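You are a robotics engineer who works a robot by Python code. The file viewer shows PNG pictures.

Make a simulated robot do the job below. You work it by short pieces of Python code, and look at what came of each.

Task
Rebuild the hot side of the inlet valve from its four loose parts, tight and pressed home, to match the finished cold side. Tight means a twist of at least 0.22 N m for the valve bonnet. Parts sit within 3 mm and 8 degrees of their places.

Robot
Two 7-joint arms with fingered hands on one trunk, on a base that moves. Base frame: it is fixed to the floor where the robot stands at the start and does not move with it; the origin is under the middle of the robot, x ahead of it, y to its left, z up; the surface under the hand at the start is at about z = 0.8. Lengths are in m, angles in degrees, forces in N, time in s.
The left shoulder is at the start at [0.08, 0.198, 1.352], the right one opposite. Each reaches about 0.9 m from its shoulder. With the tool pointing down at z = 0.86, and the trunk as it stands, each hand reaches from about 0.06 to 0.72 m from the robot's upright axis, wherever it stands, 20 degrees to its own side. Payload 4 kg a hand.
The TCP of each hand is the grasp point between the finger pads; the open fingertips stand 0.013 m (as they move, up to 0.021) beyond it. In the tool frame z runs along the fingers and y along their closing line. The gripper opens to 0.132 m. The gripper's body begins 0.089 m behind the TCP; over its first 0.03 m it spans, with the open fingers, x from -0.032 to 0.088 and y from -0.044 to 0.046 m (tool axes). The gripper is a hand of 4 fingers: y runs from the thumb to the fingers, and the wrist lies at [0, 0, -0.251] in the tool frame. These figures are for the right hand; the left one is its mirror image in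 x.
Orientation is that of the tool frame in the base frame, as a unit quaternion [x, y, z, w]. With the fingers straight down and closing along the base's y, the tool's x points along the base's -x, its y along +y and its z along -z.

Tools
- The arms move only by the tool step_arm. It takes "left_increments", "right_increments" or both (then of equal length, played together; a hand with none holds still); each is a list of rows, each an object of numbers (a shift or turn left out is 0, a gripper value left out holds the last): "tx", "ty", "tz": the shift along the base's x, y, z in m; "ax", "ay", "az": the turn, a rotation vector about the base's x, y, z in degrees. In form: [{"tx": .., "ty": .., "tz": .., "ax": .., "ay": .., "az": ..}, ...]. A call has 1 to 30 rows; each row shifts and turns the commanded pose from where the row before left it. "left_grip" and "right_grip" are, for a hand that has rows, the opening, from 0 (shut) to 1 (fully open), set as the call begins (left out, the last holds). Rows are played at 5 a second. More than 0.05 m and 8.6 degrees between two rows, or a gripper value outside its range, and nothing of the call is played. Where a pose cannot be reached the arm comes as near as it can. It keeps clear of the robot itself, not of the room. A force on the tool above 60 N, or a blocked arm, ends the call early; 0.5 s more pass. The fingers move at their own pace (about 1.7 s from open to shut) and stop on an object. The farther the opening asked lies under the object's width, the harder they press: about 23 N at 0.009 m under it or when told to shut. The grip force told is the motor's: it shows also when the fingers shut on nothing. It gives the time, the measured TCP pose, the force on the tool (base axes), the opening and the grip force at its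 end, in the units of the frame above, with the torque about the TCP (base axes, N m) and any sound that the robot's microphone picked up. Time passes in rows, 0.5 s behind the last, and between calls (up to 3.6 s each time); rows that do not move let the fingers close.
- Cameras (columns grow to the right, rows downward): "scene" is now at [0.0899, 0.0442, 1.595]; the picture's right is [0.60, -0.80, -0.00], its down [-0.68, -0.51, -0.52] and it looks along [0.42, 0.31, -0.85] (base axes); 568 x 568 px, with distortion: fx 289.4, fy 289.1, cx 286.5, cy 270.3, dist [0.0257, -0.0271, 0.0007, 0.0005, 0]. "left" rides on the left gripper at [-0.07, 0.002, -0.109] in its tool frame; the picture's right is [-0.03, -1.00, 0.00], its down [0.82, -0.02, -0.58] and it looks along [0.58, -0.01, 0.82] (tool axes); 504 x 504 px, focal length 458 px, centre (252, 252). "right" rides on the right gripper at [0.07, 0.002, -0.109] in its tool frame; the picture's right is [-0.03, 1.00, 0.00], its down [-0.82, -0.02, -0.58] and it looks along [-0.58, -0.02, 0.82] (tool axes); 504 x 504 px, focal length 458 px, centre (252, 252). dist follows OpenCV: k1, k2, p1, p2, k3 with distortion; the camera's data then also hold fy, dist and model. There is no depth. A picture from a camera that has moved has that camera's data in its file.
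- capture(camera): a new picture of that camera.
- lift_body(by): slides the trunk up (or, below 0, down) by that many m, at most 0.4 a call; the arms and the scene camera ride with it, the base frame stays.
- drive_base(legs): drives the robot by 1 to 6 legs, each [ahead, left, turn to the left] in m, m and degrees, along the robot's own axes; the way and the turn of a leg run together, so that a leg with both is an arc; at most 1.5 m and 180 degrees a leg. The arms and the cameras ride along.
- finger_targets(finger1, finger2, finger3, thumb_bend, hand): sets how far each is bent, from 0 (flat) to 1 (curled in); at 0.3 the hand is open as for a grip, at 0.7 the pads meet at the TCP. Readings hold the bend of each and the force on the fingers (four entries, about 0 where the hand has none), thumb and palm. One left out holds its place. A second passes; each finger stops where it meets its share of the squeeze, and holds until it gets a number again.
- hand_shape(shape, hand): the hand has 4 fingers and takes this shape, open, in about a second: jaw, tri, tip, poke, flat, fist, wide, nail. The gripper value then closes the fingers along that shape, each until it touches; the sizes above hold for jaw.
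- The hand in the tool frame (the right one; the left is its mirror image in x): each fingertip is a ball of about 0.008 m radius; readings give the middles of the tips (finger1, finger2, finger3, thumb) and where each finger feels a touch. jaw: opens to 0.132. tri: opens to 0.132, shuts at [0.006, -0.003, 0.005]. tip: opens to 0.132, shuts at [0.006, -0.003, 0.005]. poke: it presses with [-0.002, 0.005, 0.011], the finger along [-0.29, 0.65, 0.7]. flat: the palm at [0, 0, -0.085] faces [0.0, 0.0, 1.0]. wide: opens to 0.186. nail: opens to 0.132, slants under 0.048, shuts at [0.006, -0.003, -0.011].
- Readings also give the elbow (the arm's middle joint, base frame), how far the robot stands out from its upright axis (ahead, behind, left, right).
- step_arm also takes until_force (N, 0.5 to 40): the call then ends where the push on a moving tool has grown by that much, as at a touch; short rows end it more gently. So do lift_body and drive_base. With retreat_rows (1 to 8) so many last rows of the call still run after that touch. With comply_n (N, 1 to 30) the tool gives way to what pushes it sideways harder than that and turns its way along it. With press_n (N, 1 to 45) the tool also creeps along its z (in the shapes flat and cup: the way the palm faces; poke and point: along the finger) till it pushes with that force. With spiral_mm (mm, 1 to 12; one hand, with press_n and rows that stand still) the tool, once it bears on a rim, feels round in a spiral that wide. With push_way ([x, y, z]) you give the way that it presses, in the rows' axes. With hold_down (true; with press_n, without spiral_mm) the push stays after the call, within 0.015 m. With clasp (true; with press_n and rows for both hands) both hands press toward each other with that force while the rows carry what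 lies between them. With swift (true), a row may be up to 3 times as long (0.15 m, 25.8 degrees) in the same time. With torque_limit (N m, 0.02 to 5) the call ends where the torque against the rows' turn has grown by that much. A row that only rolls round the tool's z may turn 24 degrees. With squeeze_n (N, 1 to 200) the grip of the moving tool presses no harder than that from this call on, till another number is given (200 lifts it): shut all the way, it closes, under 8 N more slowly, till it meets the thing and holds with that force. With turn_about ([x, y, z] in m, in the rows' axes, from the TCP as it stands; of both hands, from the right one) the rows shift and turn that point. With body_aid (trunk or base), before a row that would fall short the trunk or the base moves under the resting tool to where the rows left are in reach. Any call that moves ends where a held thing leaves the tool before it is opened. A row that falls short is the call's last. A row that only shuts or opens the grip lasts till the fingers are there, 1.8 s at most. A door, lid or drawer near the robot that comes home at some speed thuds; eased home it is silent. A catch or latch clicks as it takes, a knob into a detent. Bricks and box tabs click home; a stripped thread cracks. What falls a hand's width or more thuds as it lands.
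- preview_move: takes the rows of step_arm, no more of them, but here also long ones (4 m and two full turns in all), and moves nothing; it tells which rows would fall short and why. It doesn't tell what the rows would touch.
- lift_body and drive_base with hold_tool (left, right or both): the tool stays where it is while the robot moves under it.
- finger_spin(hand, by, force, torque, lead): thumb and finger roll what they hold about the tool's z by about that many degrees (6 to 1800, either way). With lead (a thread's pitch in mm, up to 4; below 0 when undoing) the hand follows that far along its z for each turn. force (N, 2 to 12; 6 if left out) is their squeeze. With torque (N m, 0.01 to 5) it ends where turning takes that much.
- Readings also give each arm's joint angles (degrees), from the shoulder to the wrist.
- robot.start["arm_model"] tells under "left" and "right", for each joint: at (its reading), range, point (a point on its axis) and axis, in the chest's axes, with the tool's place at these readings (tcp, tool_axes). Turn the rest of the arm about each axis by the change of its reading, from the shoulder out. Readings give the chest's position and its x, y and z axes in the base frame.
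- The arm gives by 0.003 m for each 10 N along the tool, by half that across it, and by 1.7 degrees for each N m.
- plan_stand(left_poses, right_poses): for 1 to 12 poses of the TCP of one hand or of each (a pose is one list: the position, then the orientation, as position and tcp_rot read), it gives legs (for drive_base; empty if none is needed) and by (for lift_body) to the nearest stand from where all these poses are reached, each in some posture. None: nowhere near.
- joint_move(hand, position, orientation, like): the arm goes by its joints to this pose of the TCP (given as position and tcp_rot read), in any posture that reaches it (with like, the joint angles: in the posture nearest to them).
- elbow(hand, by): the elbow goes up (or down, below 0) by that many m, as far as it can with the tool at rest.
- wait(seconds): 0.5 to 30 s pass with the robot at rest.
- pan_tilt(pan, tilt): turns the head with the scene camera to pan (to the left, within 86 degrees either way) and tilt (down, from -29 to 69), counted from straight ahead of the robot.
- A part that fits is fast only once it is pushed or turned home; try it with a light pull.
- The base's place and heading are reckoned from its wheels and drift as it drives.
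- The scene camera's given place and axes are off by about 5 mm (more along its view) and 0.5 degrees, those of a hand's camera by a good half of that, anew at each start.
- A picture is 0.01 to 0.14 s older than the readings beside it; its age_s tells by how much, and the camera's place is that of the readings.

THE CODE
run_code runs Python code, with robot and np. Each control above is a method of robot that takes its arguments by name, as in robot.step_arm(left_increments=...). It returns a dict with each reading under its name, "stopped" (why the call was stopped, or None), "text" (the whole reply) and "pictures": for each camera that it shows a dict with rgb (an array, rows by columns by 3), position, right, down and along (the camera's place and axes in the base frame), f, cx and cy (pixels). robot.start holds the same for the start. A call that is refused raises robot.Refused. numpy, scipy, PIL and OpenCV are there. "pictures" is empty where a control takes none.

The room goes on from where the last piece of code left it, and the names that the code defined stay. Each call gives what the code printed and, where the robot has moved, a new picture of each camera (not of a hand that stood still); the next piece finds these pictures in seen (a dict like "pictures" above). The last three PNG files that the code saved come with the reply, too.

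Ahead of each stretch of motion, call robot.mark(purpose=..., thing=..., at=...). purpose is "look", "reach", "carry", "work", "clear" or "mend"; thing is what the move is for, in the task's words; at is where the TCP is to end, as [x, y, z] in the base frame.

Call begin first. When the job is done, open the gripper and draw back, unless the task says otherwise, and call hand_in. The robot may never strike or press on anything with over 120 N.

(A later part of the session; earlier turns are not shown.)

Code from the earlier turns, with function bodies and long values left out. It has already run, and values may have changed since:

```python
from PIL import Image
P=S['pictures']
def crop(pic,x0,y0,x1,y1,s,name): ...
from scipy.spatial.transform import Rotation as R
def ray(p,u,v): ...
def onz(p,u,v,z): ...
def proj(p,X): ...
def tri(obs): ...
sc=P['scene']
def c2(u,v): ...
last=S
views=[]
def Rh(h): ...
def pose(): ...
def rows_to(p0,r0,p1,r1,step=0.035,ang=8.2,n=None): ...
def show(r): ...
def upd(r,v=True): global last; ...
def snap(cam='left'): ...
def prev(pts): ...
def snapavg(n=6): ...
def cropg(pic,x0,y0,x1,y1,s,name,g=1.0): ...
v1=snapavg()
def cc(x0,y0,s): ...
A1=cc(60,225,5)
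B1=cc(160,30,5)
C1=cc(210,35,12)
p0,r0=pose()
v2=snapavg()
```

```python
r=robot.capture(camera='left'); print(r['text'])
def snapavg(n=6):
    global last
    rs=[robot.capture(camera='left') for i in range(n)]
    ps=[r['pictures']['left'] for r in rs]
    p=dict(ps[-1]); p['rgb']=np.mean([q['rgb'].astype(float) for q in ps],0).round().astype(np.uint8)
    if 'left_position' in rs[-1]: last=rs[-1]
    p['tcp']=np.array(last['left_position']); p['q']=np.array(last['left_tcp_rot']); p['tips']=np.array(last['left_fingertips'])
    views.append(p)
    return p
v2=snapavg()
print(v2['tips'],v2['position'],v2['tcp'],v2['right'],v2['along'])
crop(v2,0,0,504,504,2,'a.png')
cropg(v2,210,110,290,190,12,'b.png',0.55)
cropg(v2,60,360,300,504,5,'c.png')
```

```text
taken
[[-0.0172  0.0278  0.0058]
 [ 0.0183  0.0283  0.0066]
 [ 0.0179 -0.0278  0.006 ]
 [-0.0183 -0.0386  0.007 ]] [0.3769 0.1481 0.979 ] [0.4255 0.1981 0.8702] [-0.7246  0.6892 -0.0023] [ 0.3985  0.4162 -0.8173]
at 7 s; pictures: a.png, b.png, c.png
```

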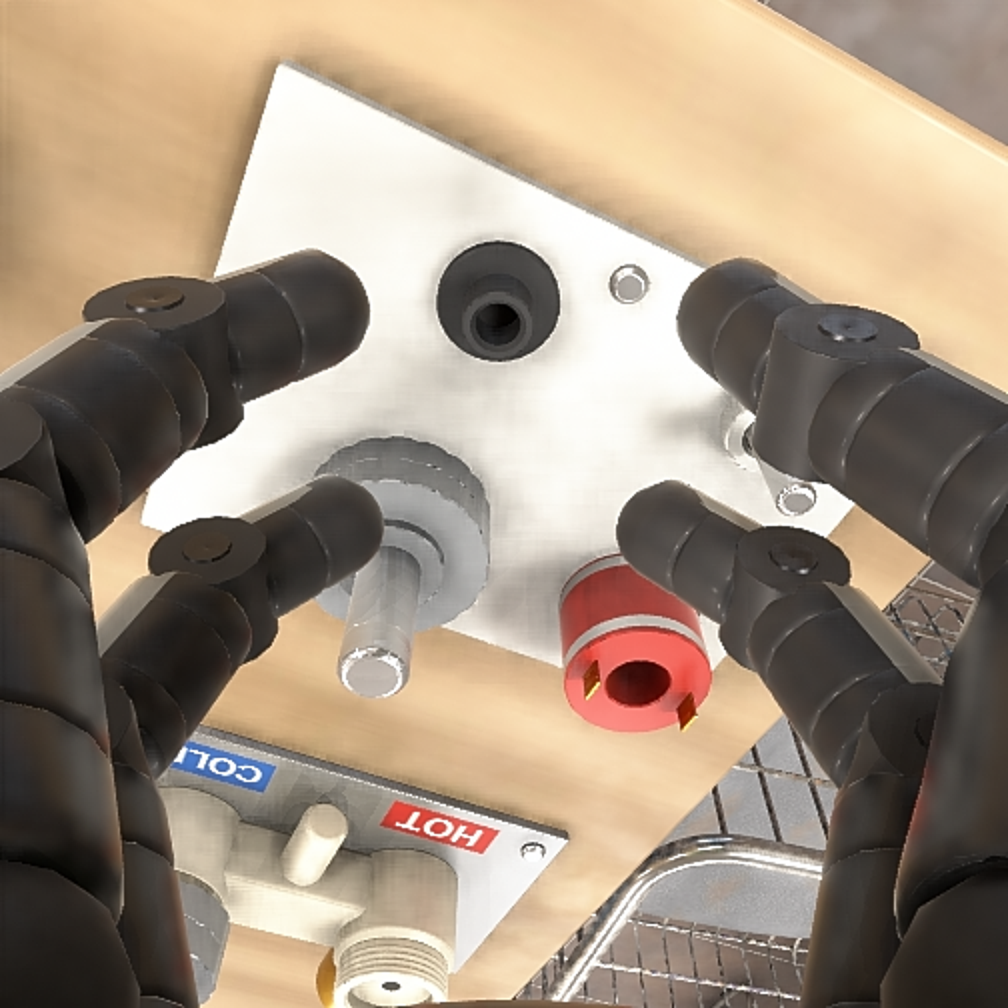

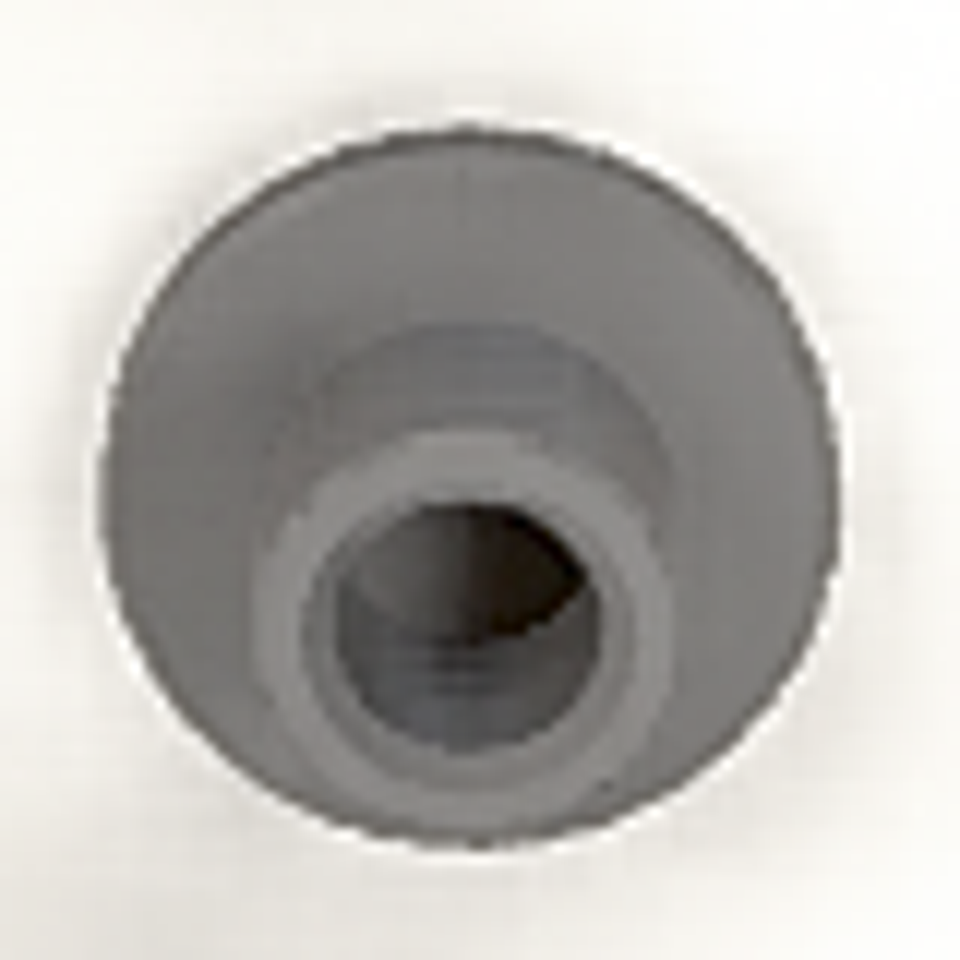

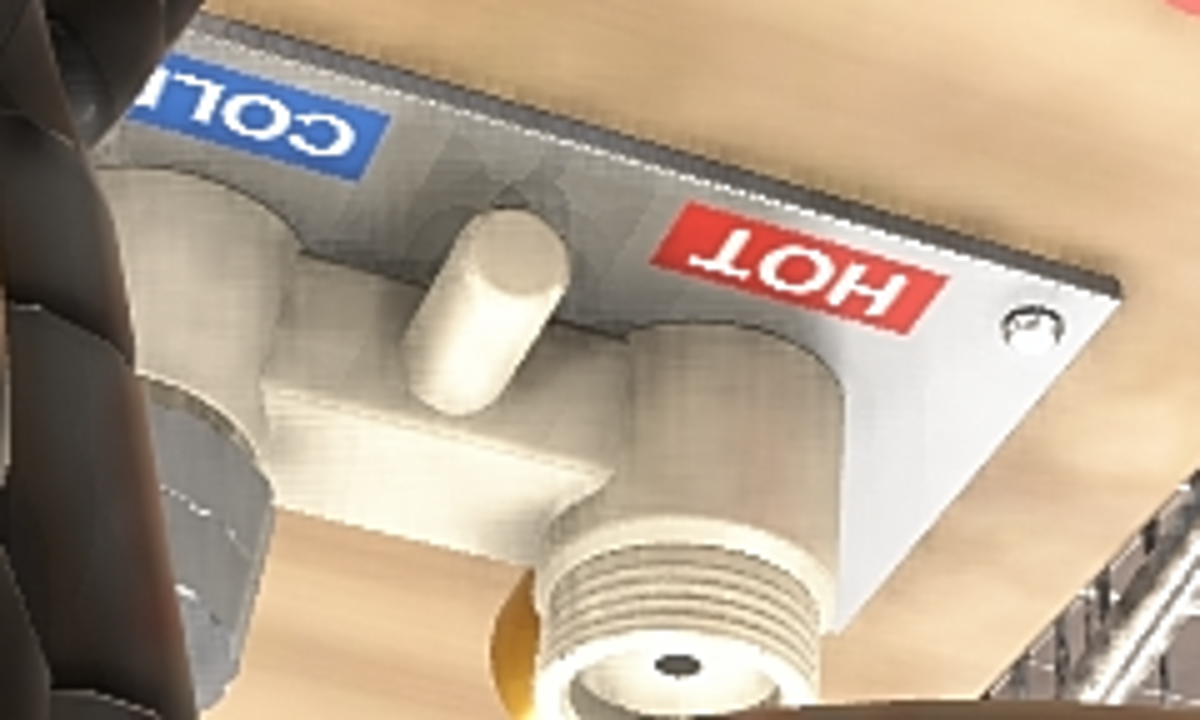

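```python
from PIL import ImageDraw
def T2W(p,x): return p['tcp']+R.from_quat(p['q']).apply(x)
def W2T(p,X): return R.from_quat(p['q']).inv().apply(np.array(X)-p['tcp'])
def onx(p,u,v,x):
    o,d=ray(p,u,v); o=W2T(p,o); d=R.from_quat(p['q']).inv().apply(d)
    return o+d*(x-o[0])/d[0]
def overlay(p,box,s,name,circs=(),sph=(),pts=(),g=1.0):
    x0,y0,x1,y1=box
    a=(255*(p['rgb'][y0:y1,x0:x1]/255.)**g).astype(np.uint8)
    im=Image.fromarray(a).resize(((x1-x0)*s,(y1-y0)*s),Image.BICUBIC); d=ImageDraw.Draw(im)
    f=lambda uv:((uv[0]-x0+.5)*s-.5,(uv[1]-y0+.5)*s-.5)
    for c,rad in circs:
        for t in np.linspace(0,2*np.pi,72,endpoint=False):
            u,v=f(proj(p,np.array(c)+rad*np.array([np.cos(t),np.sin(t),0]))); d.ellipse([u-1,v-1,u+1,v+1],fill=(0,255,0))
    for c,rad in sph:
        w=np.array(c)-p['position']; D=np.linalg.norm(w); w/=D; e1=np.cross(w,[0,0,1.]); e1/=np.linalg.norm(e1); e2=np.cross(w,e1)
        for t in np.linspace(0,2*np.pi,48,endpoint=False):
            u,v=f(proj(p,np.array(c)+rad*(np.cos(t)*e1+np.sin(t)*e2))); d.ellipse([u-1,v-1,u+1,v+1],fill=(255,0,255))
    for c in pts:
        u,v=f(proj(p,c)); d.ellipse([u-3,v-3,u+3,v+3],fill=(255,0,0))
    im.save(name)
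overlay(v2,(20,100,480,330),3,'a.png',sph=[(T2W(v2,t),0.008) for t in v2['tips']],g=0.6)
H=cc(0,0,2);B2=cc(210,110,12);C2=cc(60,360,5)
for n,a,b in [('diaflange',C1(396,390),B2(470,490)),('hubtop',C1(390,450),B2(466,637)),('scr',B1(631,160),H(629,286)),('pl',B1(903,500),H(797,500)),('btop',B1(207,781),H(372,673)),('coil',B1(660,885),H(638,683)),('hole',A1(722,603),C2(677,664)),('s1',A1(990,382),C2(1033,333)),('pc',A1(1056,353),C2(1120,298))]:
    print(n,*tri([(v1,*a),(v2,*b)]))
for n,(u,v),x in [('f1 dip',(155,298),-0.018-0.0095),('f2 dip',(207,548),0.018-0.0095),('f3 dip',(793,560),0.018-0.0095),('th dip',(848,328),-0.018-0.0095),('f3 pip',(935,725),0.018-0.0095)]:
    print(n,onx(v2,*H(u,v),x))
```

```text
diaflange [0.4281 0.1993 0.8058] [array([ 0.2, -0.1]), array([-0.4, -0. ])]
hubtop [0.4282 0.1992 0.8176] [array([ 0.2, -0.1]), array([-0.4, -0. ])]
scr [0.4071 0.2149 0.8057] [array([ 0.2, -0.1]), array([-0.3,  0.1])]
pl [0.4058 0.2593 0.8348] [array([ 0.1, -0.1]), array([-0.2,  0. ])]
btop [0.4836 0.2226 0.8542] [array([0.4, 0. ]), array([-0.7, -0.1])]
coil [0.4617 0.2811 0.8305] [array([ 0.2, -0.1]), array([-0.3,  0. ])]
hole [0.5976 0.3286 0.8342] [array([0.1, 0. ]), array([-0.2, -0. ])]
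s1 [0.5527 0.3455 0.8009] [array([ 0.2, -0. ]), array([-0.3, -0. ])]
pc [0.5411 0.3495 0.7991] [array([ 0.2, -0. ]), array([-0.3,  0. ])]
f1 dip [-0.0275  0.0403 -0.0092]
f2 dip [ 0.0085  0.04   -0.0097]
f3 dip [ 0.0085 -0.0407 -0.0096]
th dip [-0.0275 -0.0386 -0.0127]
f3 pip [ 0.0085 -0.0492 -0.0389]
at 7 s; pictures: a.png
```

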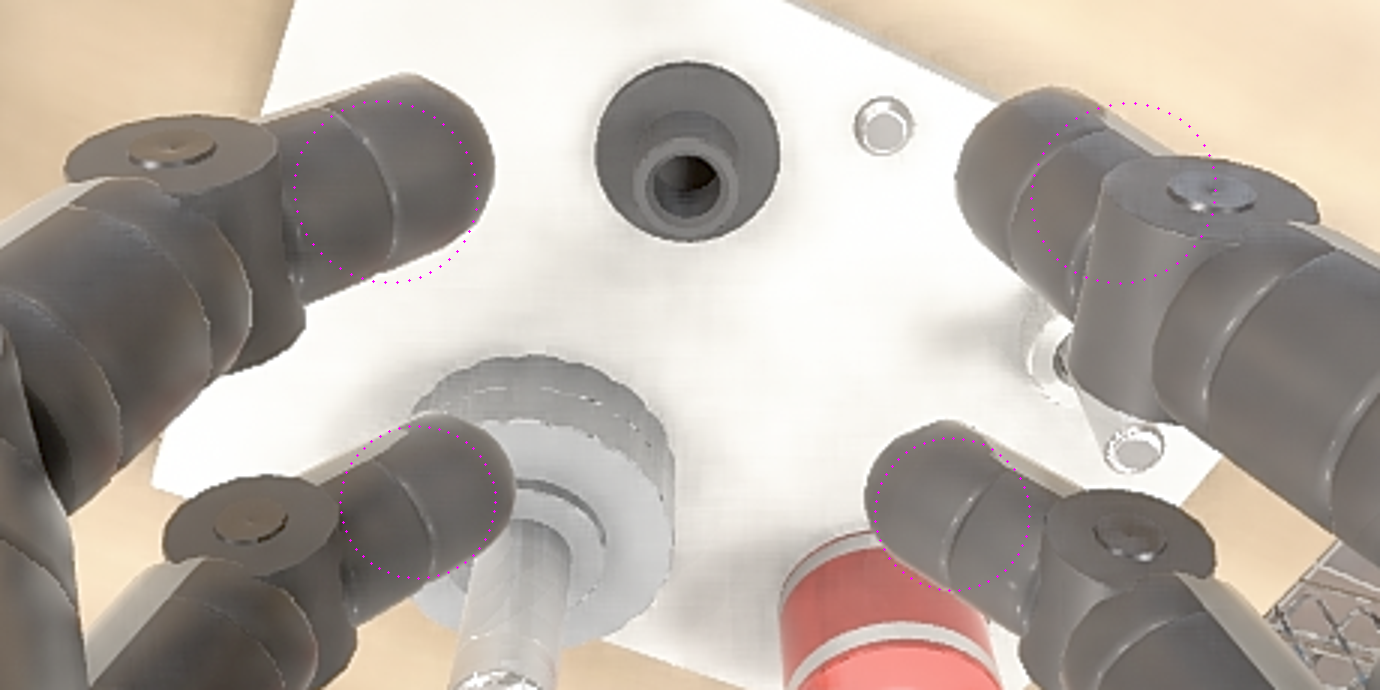

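```python
r=upd(robot.wait(seconds=0.5)); print(r['left_bend'])
v2b=snapavg(4)
print(np.abs(v2b['rgb'].astype(int)-v2['rgb']).mean(), v2b['position'],v2['position'])
overlay(v2b,(20,100,480,330),3,'a.png',sph=[(T2W(v2b,t),0.008) for t in v2b['tips']],g=0.6)
D=np.array([0.4281,0.1992,0])
overlay(v2b,(210,110,290,190),12,'b.png',circs=[(D+[0,0,0.8058],0.012),(D+[0,0,0.8176],0.0065),(D+[0,0,0.8058],0.0065),(D+[0,0,0.8176],0.004)],g=0.55)
Hh=np.array([0.5976,0.3286,0])
overlay(v1,(160,300,250,390),11,'c.png',circs=[(Hh+[0,0,0.838],0.016),(Hh+[0,0,0.838],0.0125),(Hh+[0,0,0.834],0.0125),(Hh+[0,0,0.826],0.018)])
```

```text
stopped None
t 7.8
left_position [0.4255, 0.1982, 0.8706]
left_tcp_rot [0.924, 0.382, 0.0, 0.001]
left_ft_force [-0.1, 0.3, -0.2]
left_ft_torque [0.02, -0.01, 0.0]
left_gripper_width 0.0314
left_finger_force 0.0
left_finger forces [0.0, 0.0, 0.0, 0.0, 0.0, 0.1]
left_fingertips [[-0.0179, 0.022, 0.0054], [0.0185, 0.0221, 0.0051], [0.0178, -0.0218, 0.005], [-0.0185, -0.0243, 0.0043]]
left_joint angles [0.0, -31.3, 65.8, 70.1, 132.0, 131.6, 86.9]
[]
[0.62, 0.62, 0.62, 0.6]
15.980965765936004 [0.377  0.1482 0.9791] [0.3769 0.1481 0.979 ]
at 8 s; pictures: scene, left, a.png, b.png, c.png
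```

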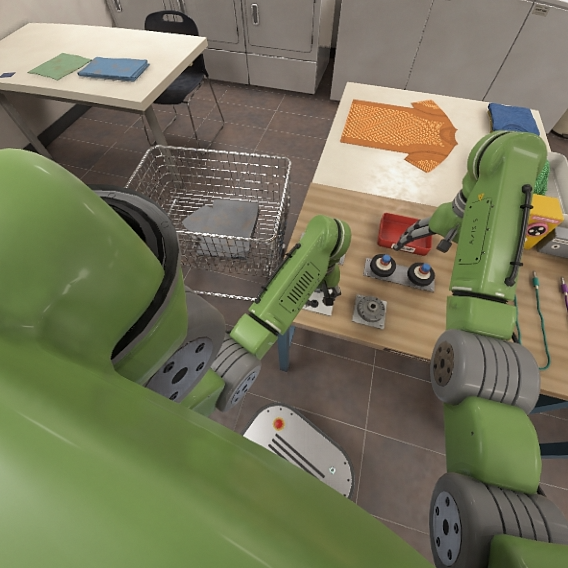

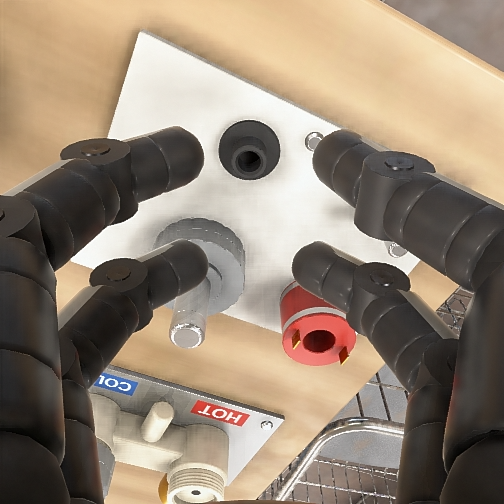

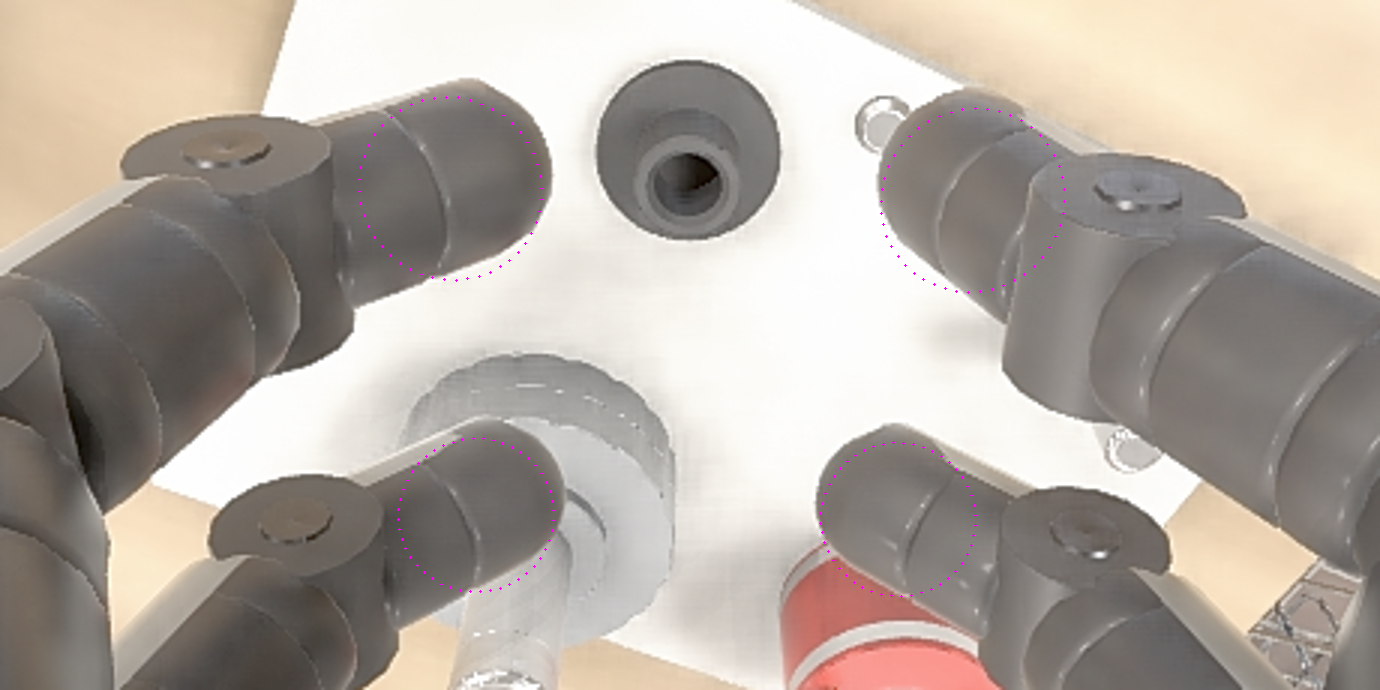

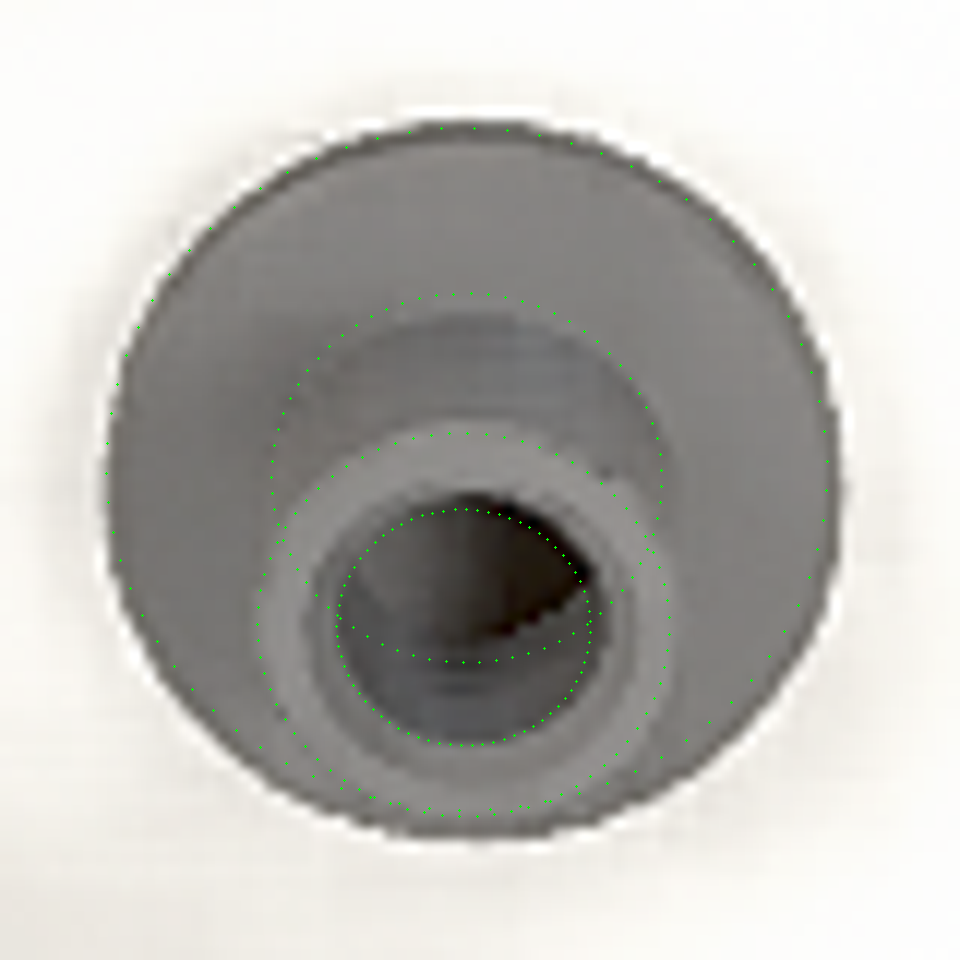

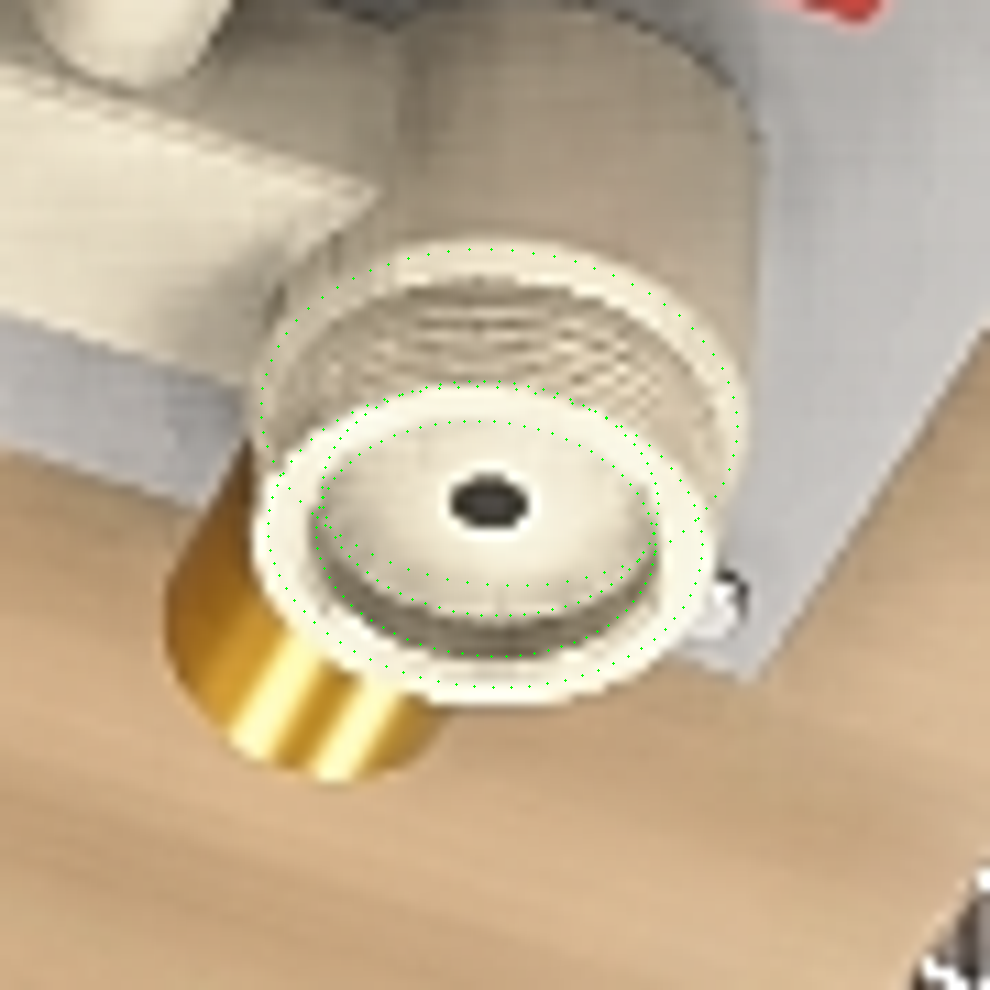

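```python
def tcp_for(X,h,off=(0.018,0,0.005)):
    return np.array(X,float)-Rh(h).apply(off)
def go(pts,step=0.03,ang=8.2,v=True,**kw):
    p,r=pose(); rows=[]
    for e in pts:
        q,h=e[0],e[1]; st=e[2] if len(e)>2 else step
        r1=Rh(h) if np.isscalar(h) else h
        rows+=rows_to(p,r,q,r1,step=st,ang=ang); p,r=np.array(q),r1
    rows+=[{}]*kw.pop('rest',0)
    return upd(robot.step_arm(left_increments=rows,**kw),v)
g=tcp_for([0.4281,0.1993,0.8165],45); print(g)
robot.mark(purpose="reach",thing="diaphragm",at=g.tolist())
r=go([(g+[0,0,0.02],45,0.018),(g,45,0.007)],left_grip=0.19)
v3=snapavg()
overlay(v3,(130,110,380,330),4,'a.png',sph=[(T2W(v3,t),0.008) for t in v3['tips']],circs=[(D+[0,0,0.8058],0.0123),(D+[0,0,0.8176],0.0067)],g=0.6)
```

```text
[0.4154 0.1866 0.8215]
stopped None
t 9.3
left_position [0.4162, 0.1866, 0.8203]
left_tcp_rot [0.924, 0.382, 0.0, 0.001]
left_ft_force [0.8, 0.2, 2.2]
left_ft_torque [-0.01, 0.05, -0.05]
left_gripper_width 0.0259
left_finger_force 0.0
left_finger forces [0.0, 0.0, 0.9, 0.0, 0.1, 0.0]
left_fingertips [[-0.0184, 0.0193, 0.0051], [0.0183, 0.02, 0.0049], [0.018, -0.0203, 0.0049], [-0.0178, -0.021, 0.0054]]
left_joint angles [-2.0, -29.9, 57.4, 70.0, 139.1, 120.1, 96.0]
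["left joints allow a turn about the tool's z of: [280.0, -80.0]"]
at 9 s; pictures: scene, left, a.png
```

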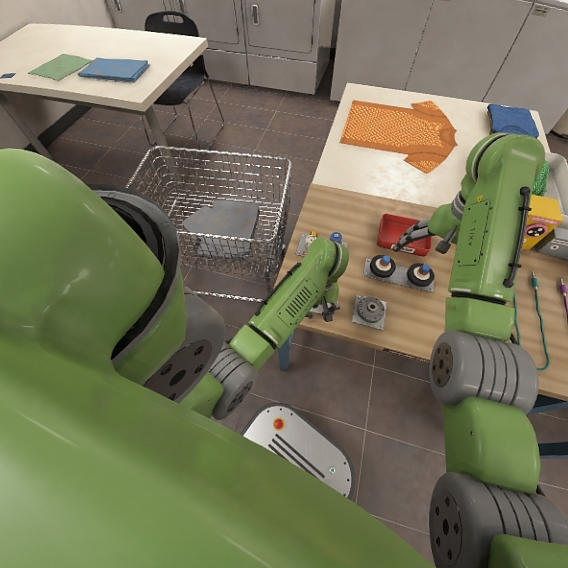

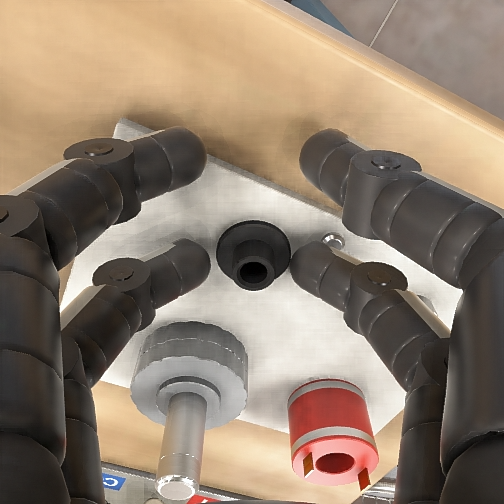

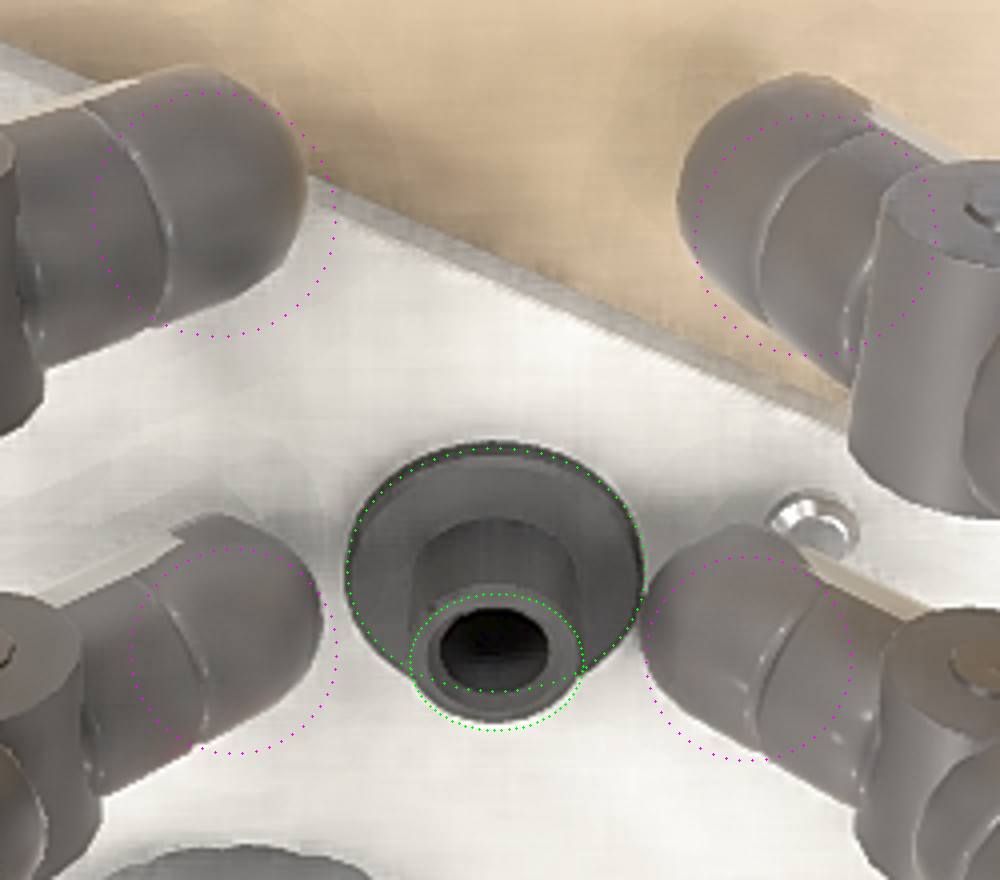

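```python
print(last['text'])
for p in [v1,v2,v2b,v3]:
    Ri=R.from_quat(p['q']).inv()
    print(W2T(p,p['position']),Ri.apply(p['right']),Ri.apply(p['along']),p['position'])
A3=cc(130,110,4)
print(tri([(v1,*C1(390,450)),(v2,*B2(466,637)),(v3,*A3(495,652))]))
print(tri([(v1,*B1(631,160)),(v2,*H(629,286)),(v3,*A3(815,535))]))
for z in (0.816,0.817,0.818): print(W2T(v3,onz(v3,*A3(495,652),z)))
cropg(v3,170,200,370,310,6,'a.png',0.6)
```

```text
t: 9.3
left_position: [0.4162, 0.1866, 0.8203]
left_tcp_rot: [0.924, 0.382, 0.0, 0.001]
left_ft_force: [0.8, 0.2, 2.2]
left_ft_torque: [-0.01, 0.05, -0.05]
left_gripper_width: 0.0259
left_finger_force: 0.0
left_shape: tip
left_bend: [0.63, 0.63, 0.63, 0.62]
left_finger forces: [0.0, 0.0, 0.9, 0.0, 0.1, 0.0]
left_fingertips: [[-0.0184, 0.0193, 0.0051], [0.0183, 0.02, 0.0049], [0.018, -0.0203, 0.0049], [-0.0178, -0.021, 0.0054]]
left_touch: [-, -, [0.0181, -0.02, 0.014], -]
left_joint angles: [-2.0, -29.9, 57.4, 70.0, 139.1, 120.1, 96.0]
left_elbow: [0.1036, 0.1982, 1.0699]
right_position: [0.5766, 0.0093, 1.0429]
right_tcp_rot: [0.0, 1.0, -0.001, 0.0]
right_ft_force: [0.0, -0.4, -0.3]
right_ft_torque: [-0.01, -0.02, 0.01]
right_gripper_width: 0.1321
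right_finger_force: 0.1
right_shape: jaw
right_bend: [0.3, 0.3, 0.3, 0.3]
right_finger forces: [0.0, 0.0, 0.1, 0.1, 0.0, 0.1]
right_fingertips: [[0.0177, 0.0747, 0.0045], [-0.018, 0.0742, 0.0052], [-0.0179, -0.0744, 0.0049], [0.0181, -0.0743, 0.0057]]
right_joint angles: [-22.6, 28.0, 44.5, 45.7, 105.0, 164.7, 37.7]
right_elbow: [0.3104, -0.1, 1.1834]
left joints allow a turn about the tool's z of: [280.0, -80.0]
trunk travel left (down, up): [-0.76, 0.08]
robot x, y, heading: [0.0007, 0.0003, -0.4]
stands out: [0.638, 0.275, 0.275, 0.286]
chest position: [0.0024, 0.0003, 1.3467]
chest axes: [[1.0, 0.0, -0.0021], [0.0, 1.0, -0.0006], [0.0021, 0.0006, 1.0]]
head pan, tilt: [36.9, 58.5]
[-0.069   0.0019 -0.1097] [-0.0261 -0.9997 -0.0002] [ 0.5781 -0.0152  0.8158] [0.3764 0.1537 1.0964]
[-0.07    0.0012 -0.1086] [-0.0264 -0.9997  0.0013] [ 0.5782 -0.0142  0.8158] [0.3769 0.1481 0.979 ]
[-0.0697  0.0014 -0.1084] [-0.0262 -0.9997  0.0008] [ 0.5768 -0.0145  0.8167] [0.377  0.1482 0.9791]
[-0.0705  0.0023 -0.1086] [-0.0256 -0.9997  0.0002] [ 0.5781 -0.0147  0.8158] [0.3678 0.1354 0.929 ]
(array([0.4287, 0.1997, 0.8152]), [array([0.2, 0.2]), array([-0.5, -0.7]), array([0.2, 0.4])])
(array([0.4073, 0.2155, 0.8037]), [array([0.3, 0.1]), array([-0.4, -0.5]), array([-0.2,  0.4])])
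[ 0.0174 -0.0004  0.0043]
[ 0.0166 -0.0004  0.0033]
[ 0.0158 -0.0003  0.0023]
at 9 s; pictures: a.png
```

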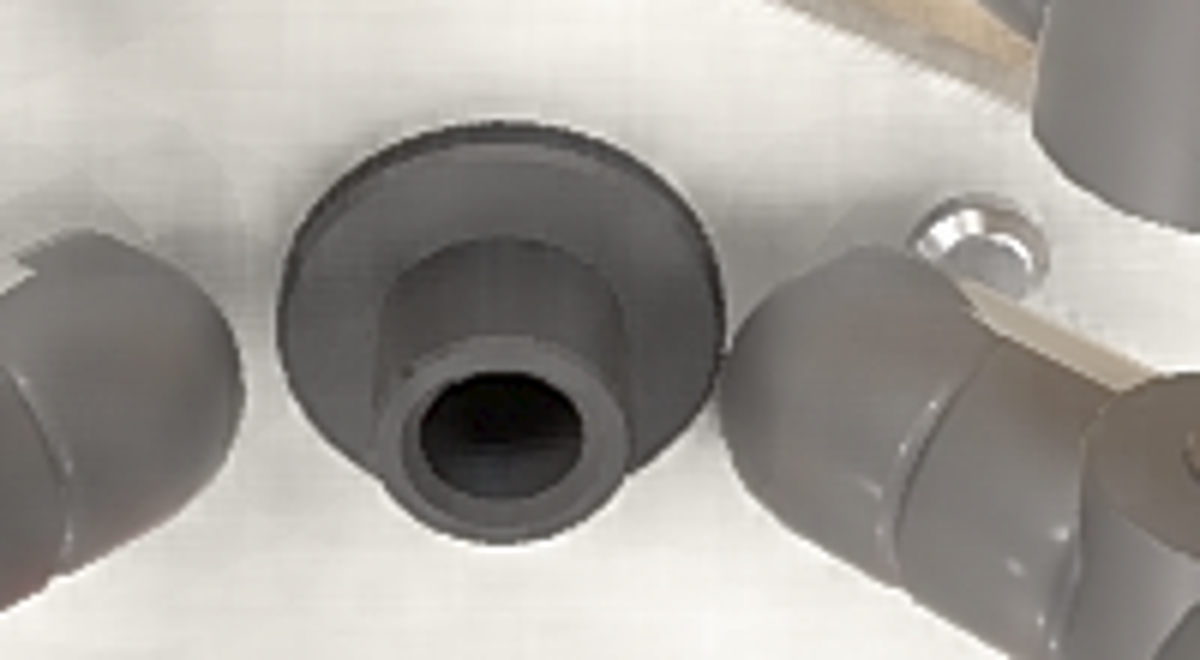

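```python
robot.mark(purpose="reach",thing="diaphragm",at=[0.4162,0.1866,0.8214])
r=upd(robot.step_arm(left_increments=[dict(tz=0.0012),{},{},{},{}],left_grip=0.0,squeeze_n=5))
print([l for l in r['text'].split('\n') if 'left_touch' in l or 'left_bend' in l])
v4=snapavg()
overlay(v4,(130,110,380,330),4,'a.png',sph=[(T2W(v4,t),0.008) for t in v4['tips']],g=0.6)
```

```text
stopped None
t 10.7
left_position [0.4171, 0.1861, 0.8227]
left_tcp_rot [0.924, 0.382, 0.0, 0.001]
left_ft_force [0.2, 0.0, 1.6]
left_ft_torque [0.04, -0.01, 0.0]
left_gripper_width 0.0001
left_finger_force 3.1
left_finger forces [0.0, 1.0, 1.0, 0.0, 0.0, 0.0]
left_fingertips [[-0.0179, 0.0091, 0.0054], [0.0175, 0.0144, 0.0051], [0.0178, -0.0141, 0.0048], [-0.018, -0.0054, 0.0055]]
left_joint angles [-2.1, -30.0, 57.7, 70.1, 138.8, 120.5, 95.9]
["left joints allow a turn about the tool's z of: [280.0, -80.0]"]
['left_bend: [0.69, 0.67, 0.66, 0.7]', 'left_touch: [-, [0.0189, 0.0099, 0.0098], [0.0193, -0.0102, 0.01], -]']
at 11 s; pictures: scene, left, a.png
```

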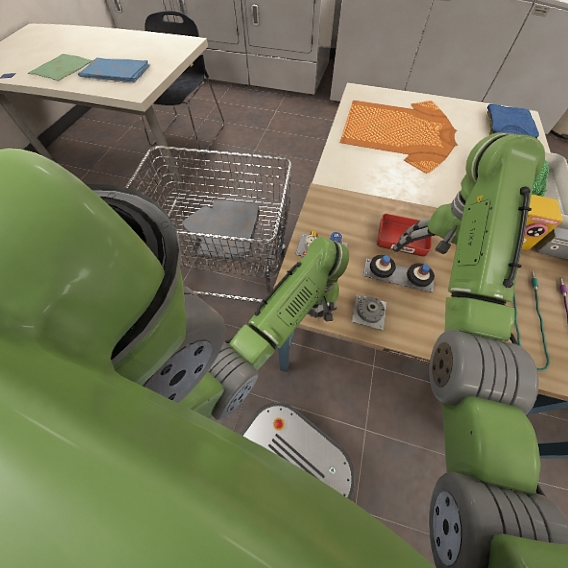

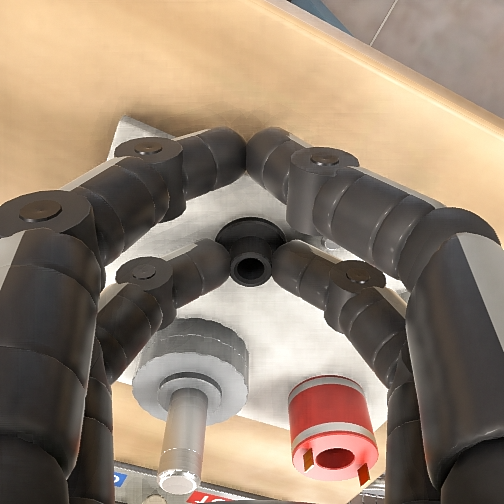

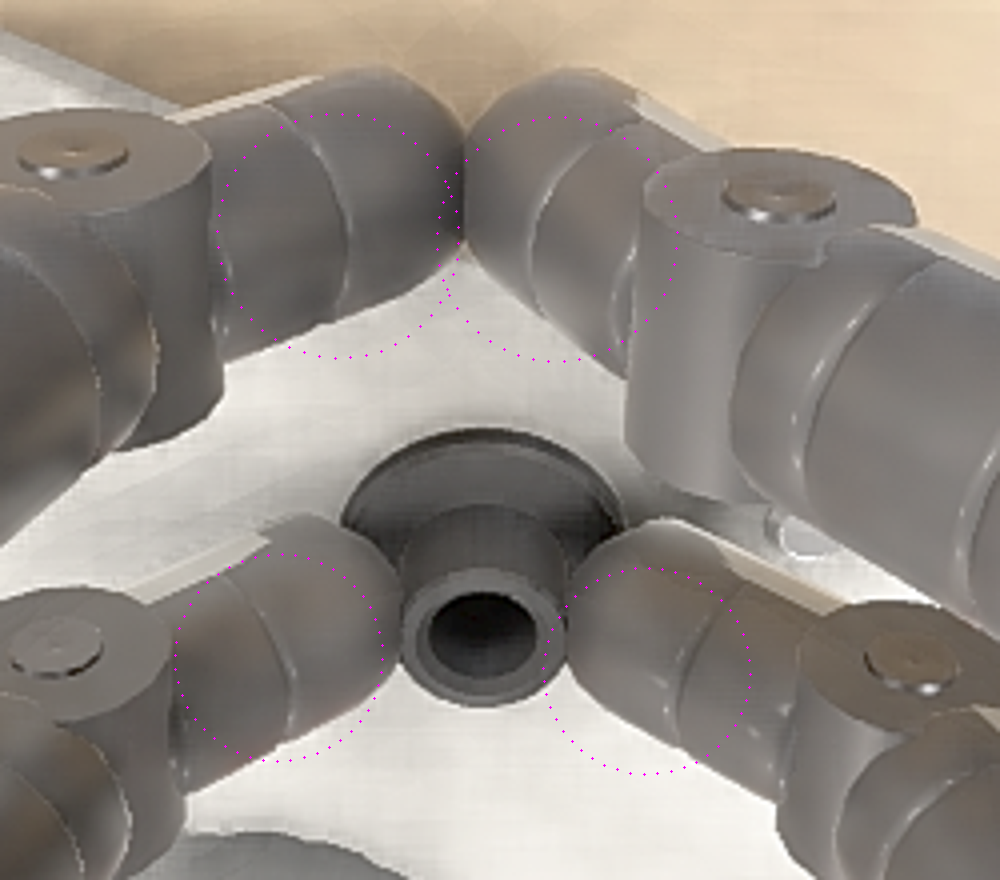

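```python
CT=np.array([-0.070,0.002,-0.109])
def snapavg(n=6):
    rs=[robot.capture(camera='left') for i in range(n)]
    ps=[r['pictures']['left'] for r in rs]
    p=dict(ps[-1]); p['rgb']=np.mean([q['rgb'].astype(float) for q in ps[1:]],0).round().astype(np.uint8)
    Mc=np.array([p['right'],p['down'],p['along']]).T
    Rt=R.from_matrix(Mc@MT.T); p['q']=Rt.as_quat(); p['tcp']=p['position']-Rt.apply(CT)
    p['tips']=np.array(last['left_fingertips'])
    views.append(p)
    return p
pl=P['left']; Mc=np.array([pl['right'],pl['down'],pl['along']]).T
MT=R.from_matrix(R.from_quat([0,1,0,0]).inv().as_matrix()@Mc).as_matrix(); print(MT.T)
for p in [v1,v2,v2b,v3,v4]:
    Mc=np.array([p['right'],p['down'],p['along']]).T
    Rt=R.from_matrix(Mc@MT.T); p['q']=Rt.as_quat(); o=p['tcp']; p['tcp']=p['position']-Rt.apply(CT); print(o,p['tcp'],p['q'])
def pose():
    p=robot.capture(camera='left')['pictures']['left']
    Mc=np.array([p['right'],p['down'],p['along']]).T
    Rt=R.from_matrix(Mc@MT.T)
    return p['position']-Rt.apply(CT),Rt
p0,r0=pose(); print(p0)
w=tcp_for([0.522,0.305,0.88],-5)
robot.mark(purpose="carry",thing="diaphragm",at=w.tolist())
r=go([(p0+[0,0,0.016],45,0.008),(p0+[0.003,0.008,0.06],45,0.022),(w,-5,0.025)])
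print([l for l in r['text'].split('\n') if 'left_touch' in l or 'left_bend' in l])
v5=snapavg(); print(v5['tcp'],w)
crop(v5,0,0,504,504,2,'a.png')
```

```text
[[-0.0263 -0.9997  0.0001]
 [ 0.8163 -0.0215 -0.5773]
 [ 0.5771 -0.0151  0.8166]]
[0.424  0.2036 0.9866] [0.4247 0.2045 0.9874] [0.9242 0.382  0.0005 0.0006]
[0.4255 0.1981 0.8702] [0.4251 0.1987 0.8699] [ 0.9241  0.3821 -0.0001  0.0013]
[0.4255 0.1982 0.8706] [0.4253 0.1988 0.87  ] [0.9241 0.382  0.     0.0014]
[0.4162 0.1866 0.8203] [0.4162 0.1861 0.82  ] [0.9243 0.3817 0.0006 0.0008]
[0.4171 0.1861 0.8227] [0.4157 0.1869 0.8206] [0.924  0.3823 0.0012 0.0011]
[0.4157 0.1869 0.8206]
stopped None
t 13.9
left_position [0.5033, 0.3067, 0.8869]
left_tcp_rot [0.999, -0.043, -0.001, -0.004]
left_ft_force [0.0, -0.1, 0.1]
left_ft_torque [0.0, -0.01, 0.0]
left_gripper_width 0.0003
left_finger_force 5.2
left_finger forces [0.0, 4.3, 4.3, 0.0, 0.0, 0.0]
left_fingertips [[-0.0179, 0.0083, 0.0046], [0.0175, 0.0144, 0.0051], [0.0178, -0.0141, 0.0048], [-0.0175, -0.004, 0.0056]]
left_joint angles [14.3, -11.0, 67.0, 44.8, 135.5, 125.4, 26.5]
["left joints allow a turn about the tool's z of: [210.0, -160.0]"]
['left_bend: [0.7, 0.67, 0.66, 0.7]', 'left_touch: [-, [0.0176, 0.0119, 0.0136], [0.0192, -0.0113, 0.0135], -]']
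[0.5033 0.3075 0.8871] [0.5041 0.3066 0.885 ]
at 14 s; pictures: scene, left, a.png
```

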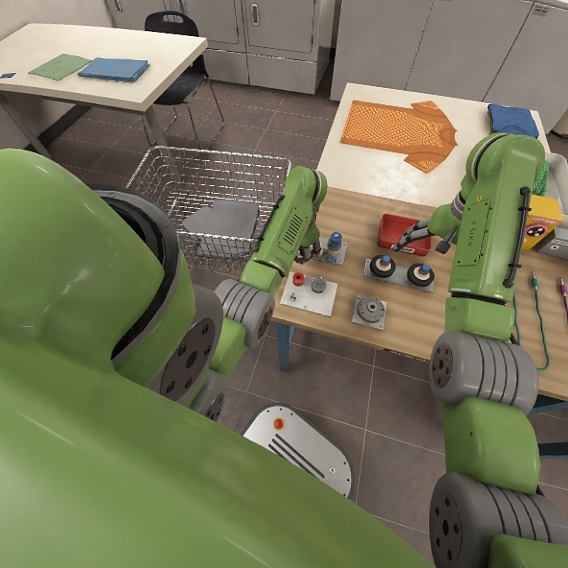

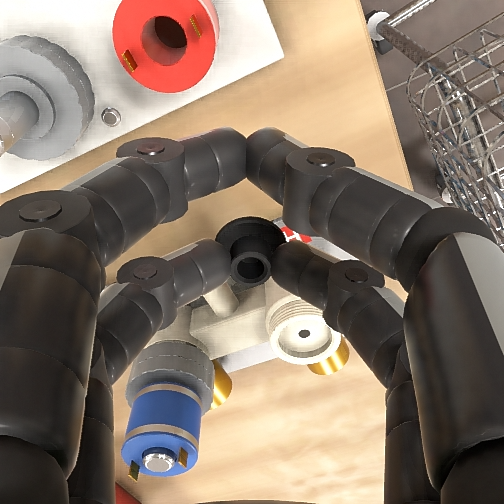

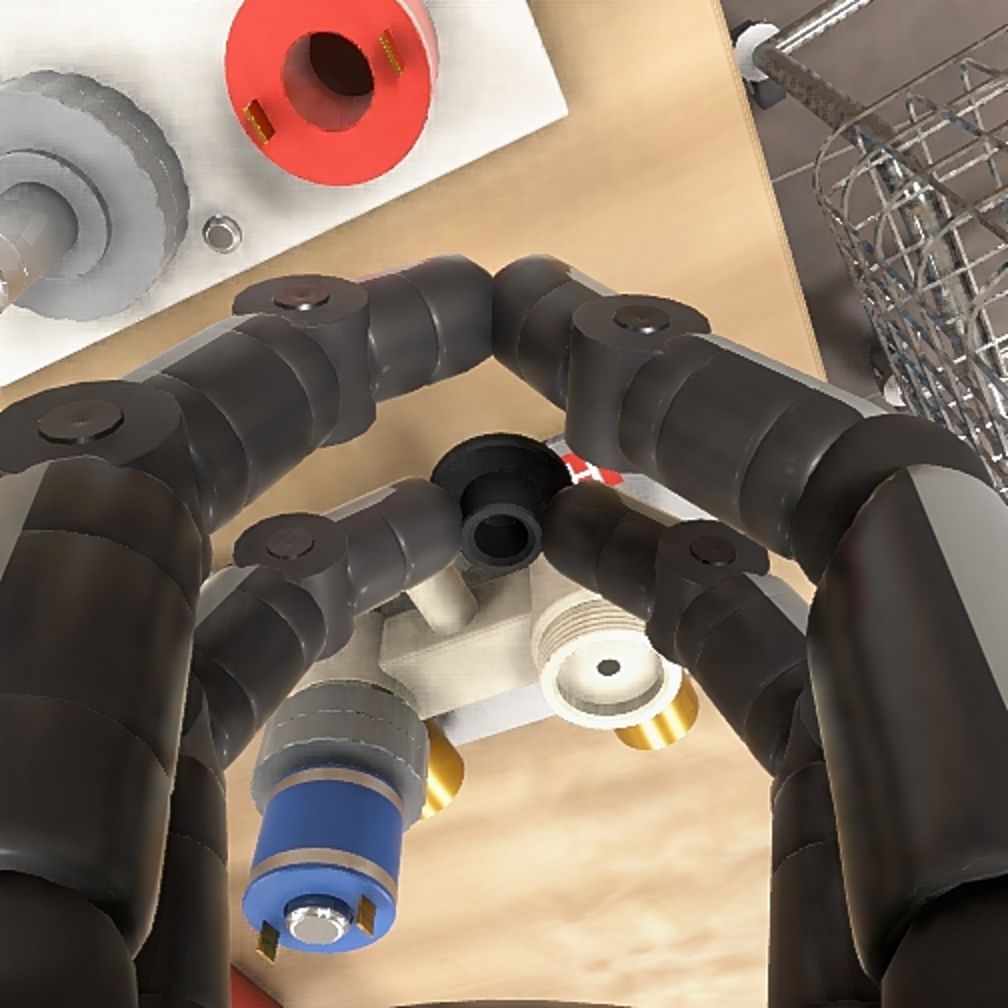

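```python
def mosaic(items,name,half=30,s=6,cols=3):
    W=2*half*s; rows=(len(items)+cols-1)//cols
    im=Image.new('RGB',(W*cols,W*rows)); orig=[]
    for i,(p,u,v) in enumerate(items):
        x0,y0=int(u-half),int(v-half)
        c=Image.fromarray(p['rgb']).crop((x0,y0,x0+2*half,y0+2*half)).resize((W,W),Image.BICUBIC)
        im.paste(c,((i%cols)*W,(i//cols)*W)); orig.append((x0,y0))
    im.save(name)
    def f(U,V):
        i=int(V//W)*cols+int(U//W); x0,y0=orig[i]
        return items[i][0],x0+(U%W+.5)/s-.5,y0+(V%W+.5)/s-.5
    return f
M1=mosaic([(v5,304,333),(v5,158,462),(v5,111,117),(v5,283,56),(v5,164,40),(v1,312,233),(v2,141,32),(v3,120,118),(v3,176,487)],'a.png')
M2=mosaic([(v3,336,462),(v2,319,341),(v1,292,207),(v2,186,336),(v1,201,186),(v1,99,364),(v1,204,345),(v2,195,492),(v1,224,188)],'b.png')
cropg(v5,250,280,360,380,9,'c.png',1.5)
```

```text
at 14 s; pictures: a.png, b.png, c.png
```

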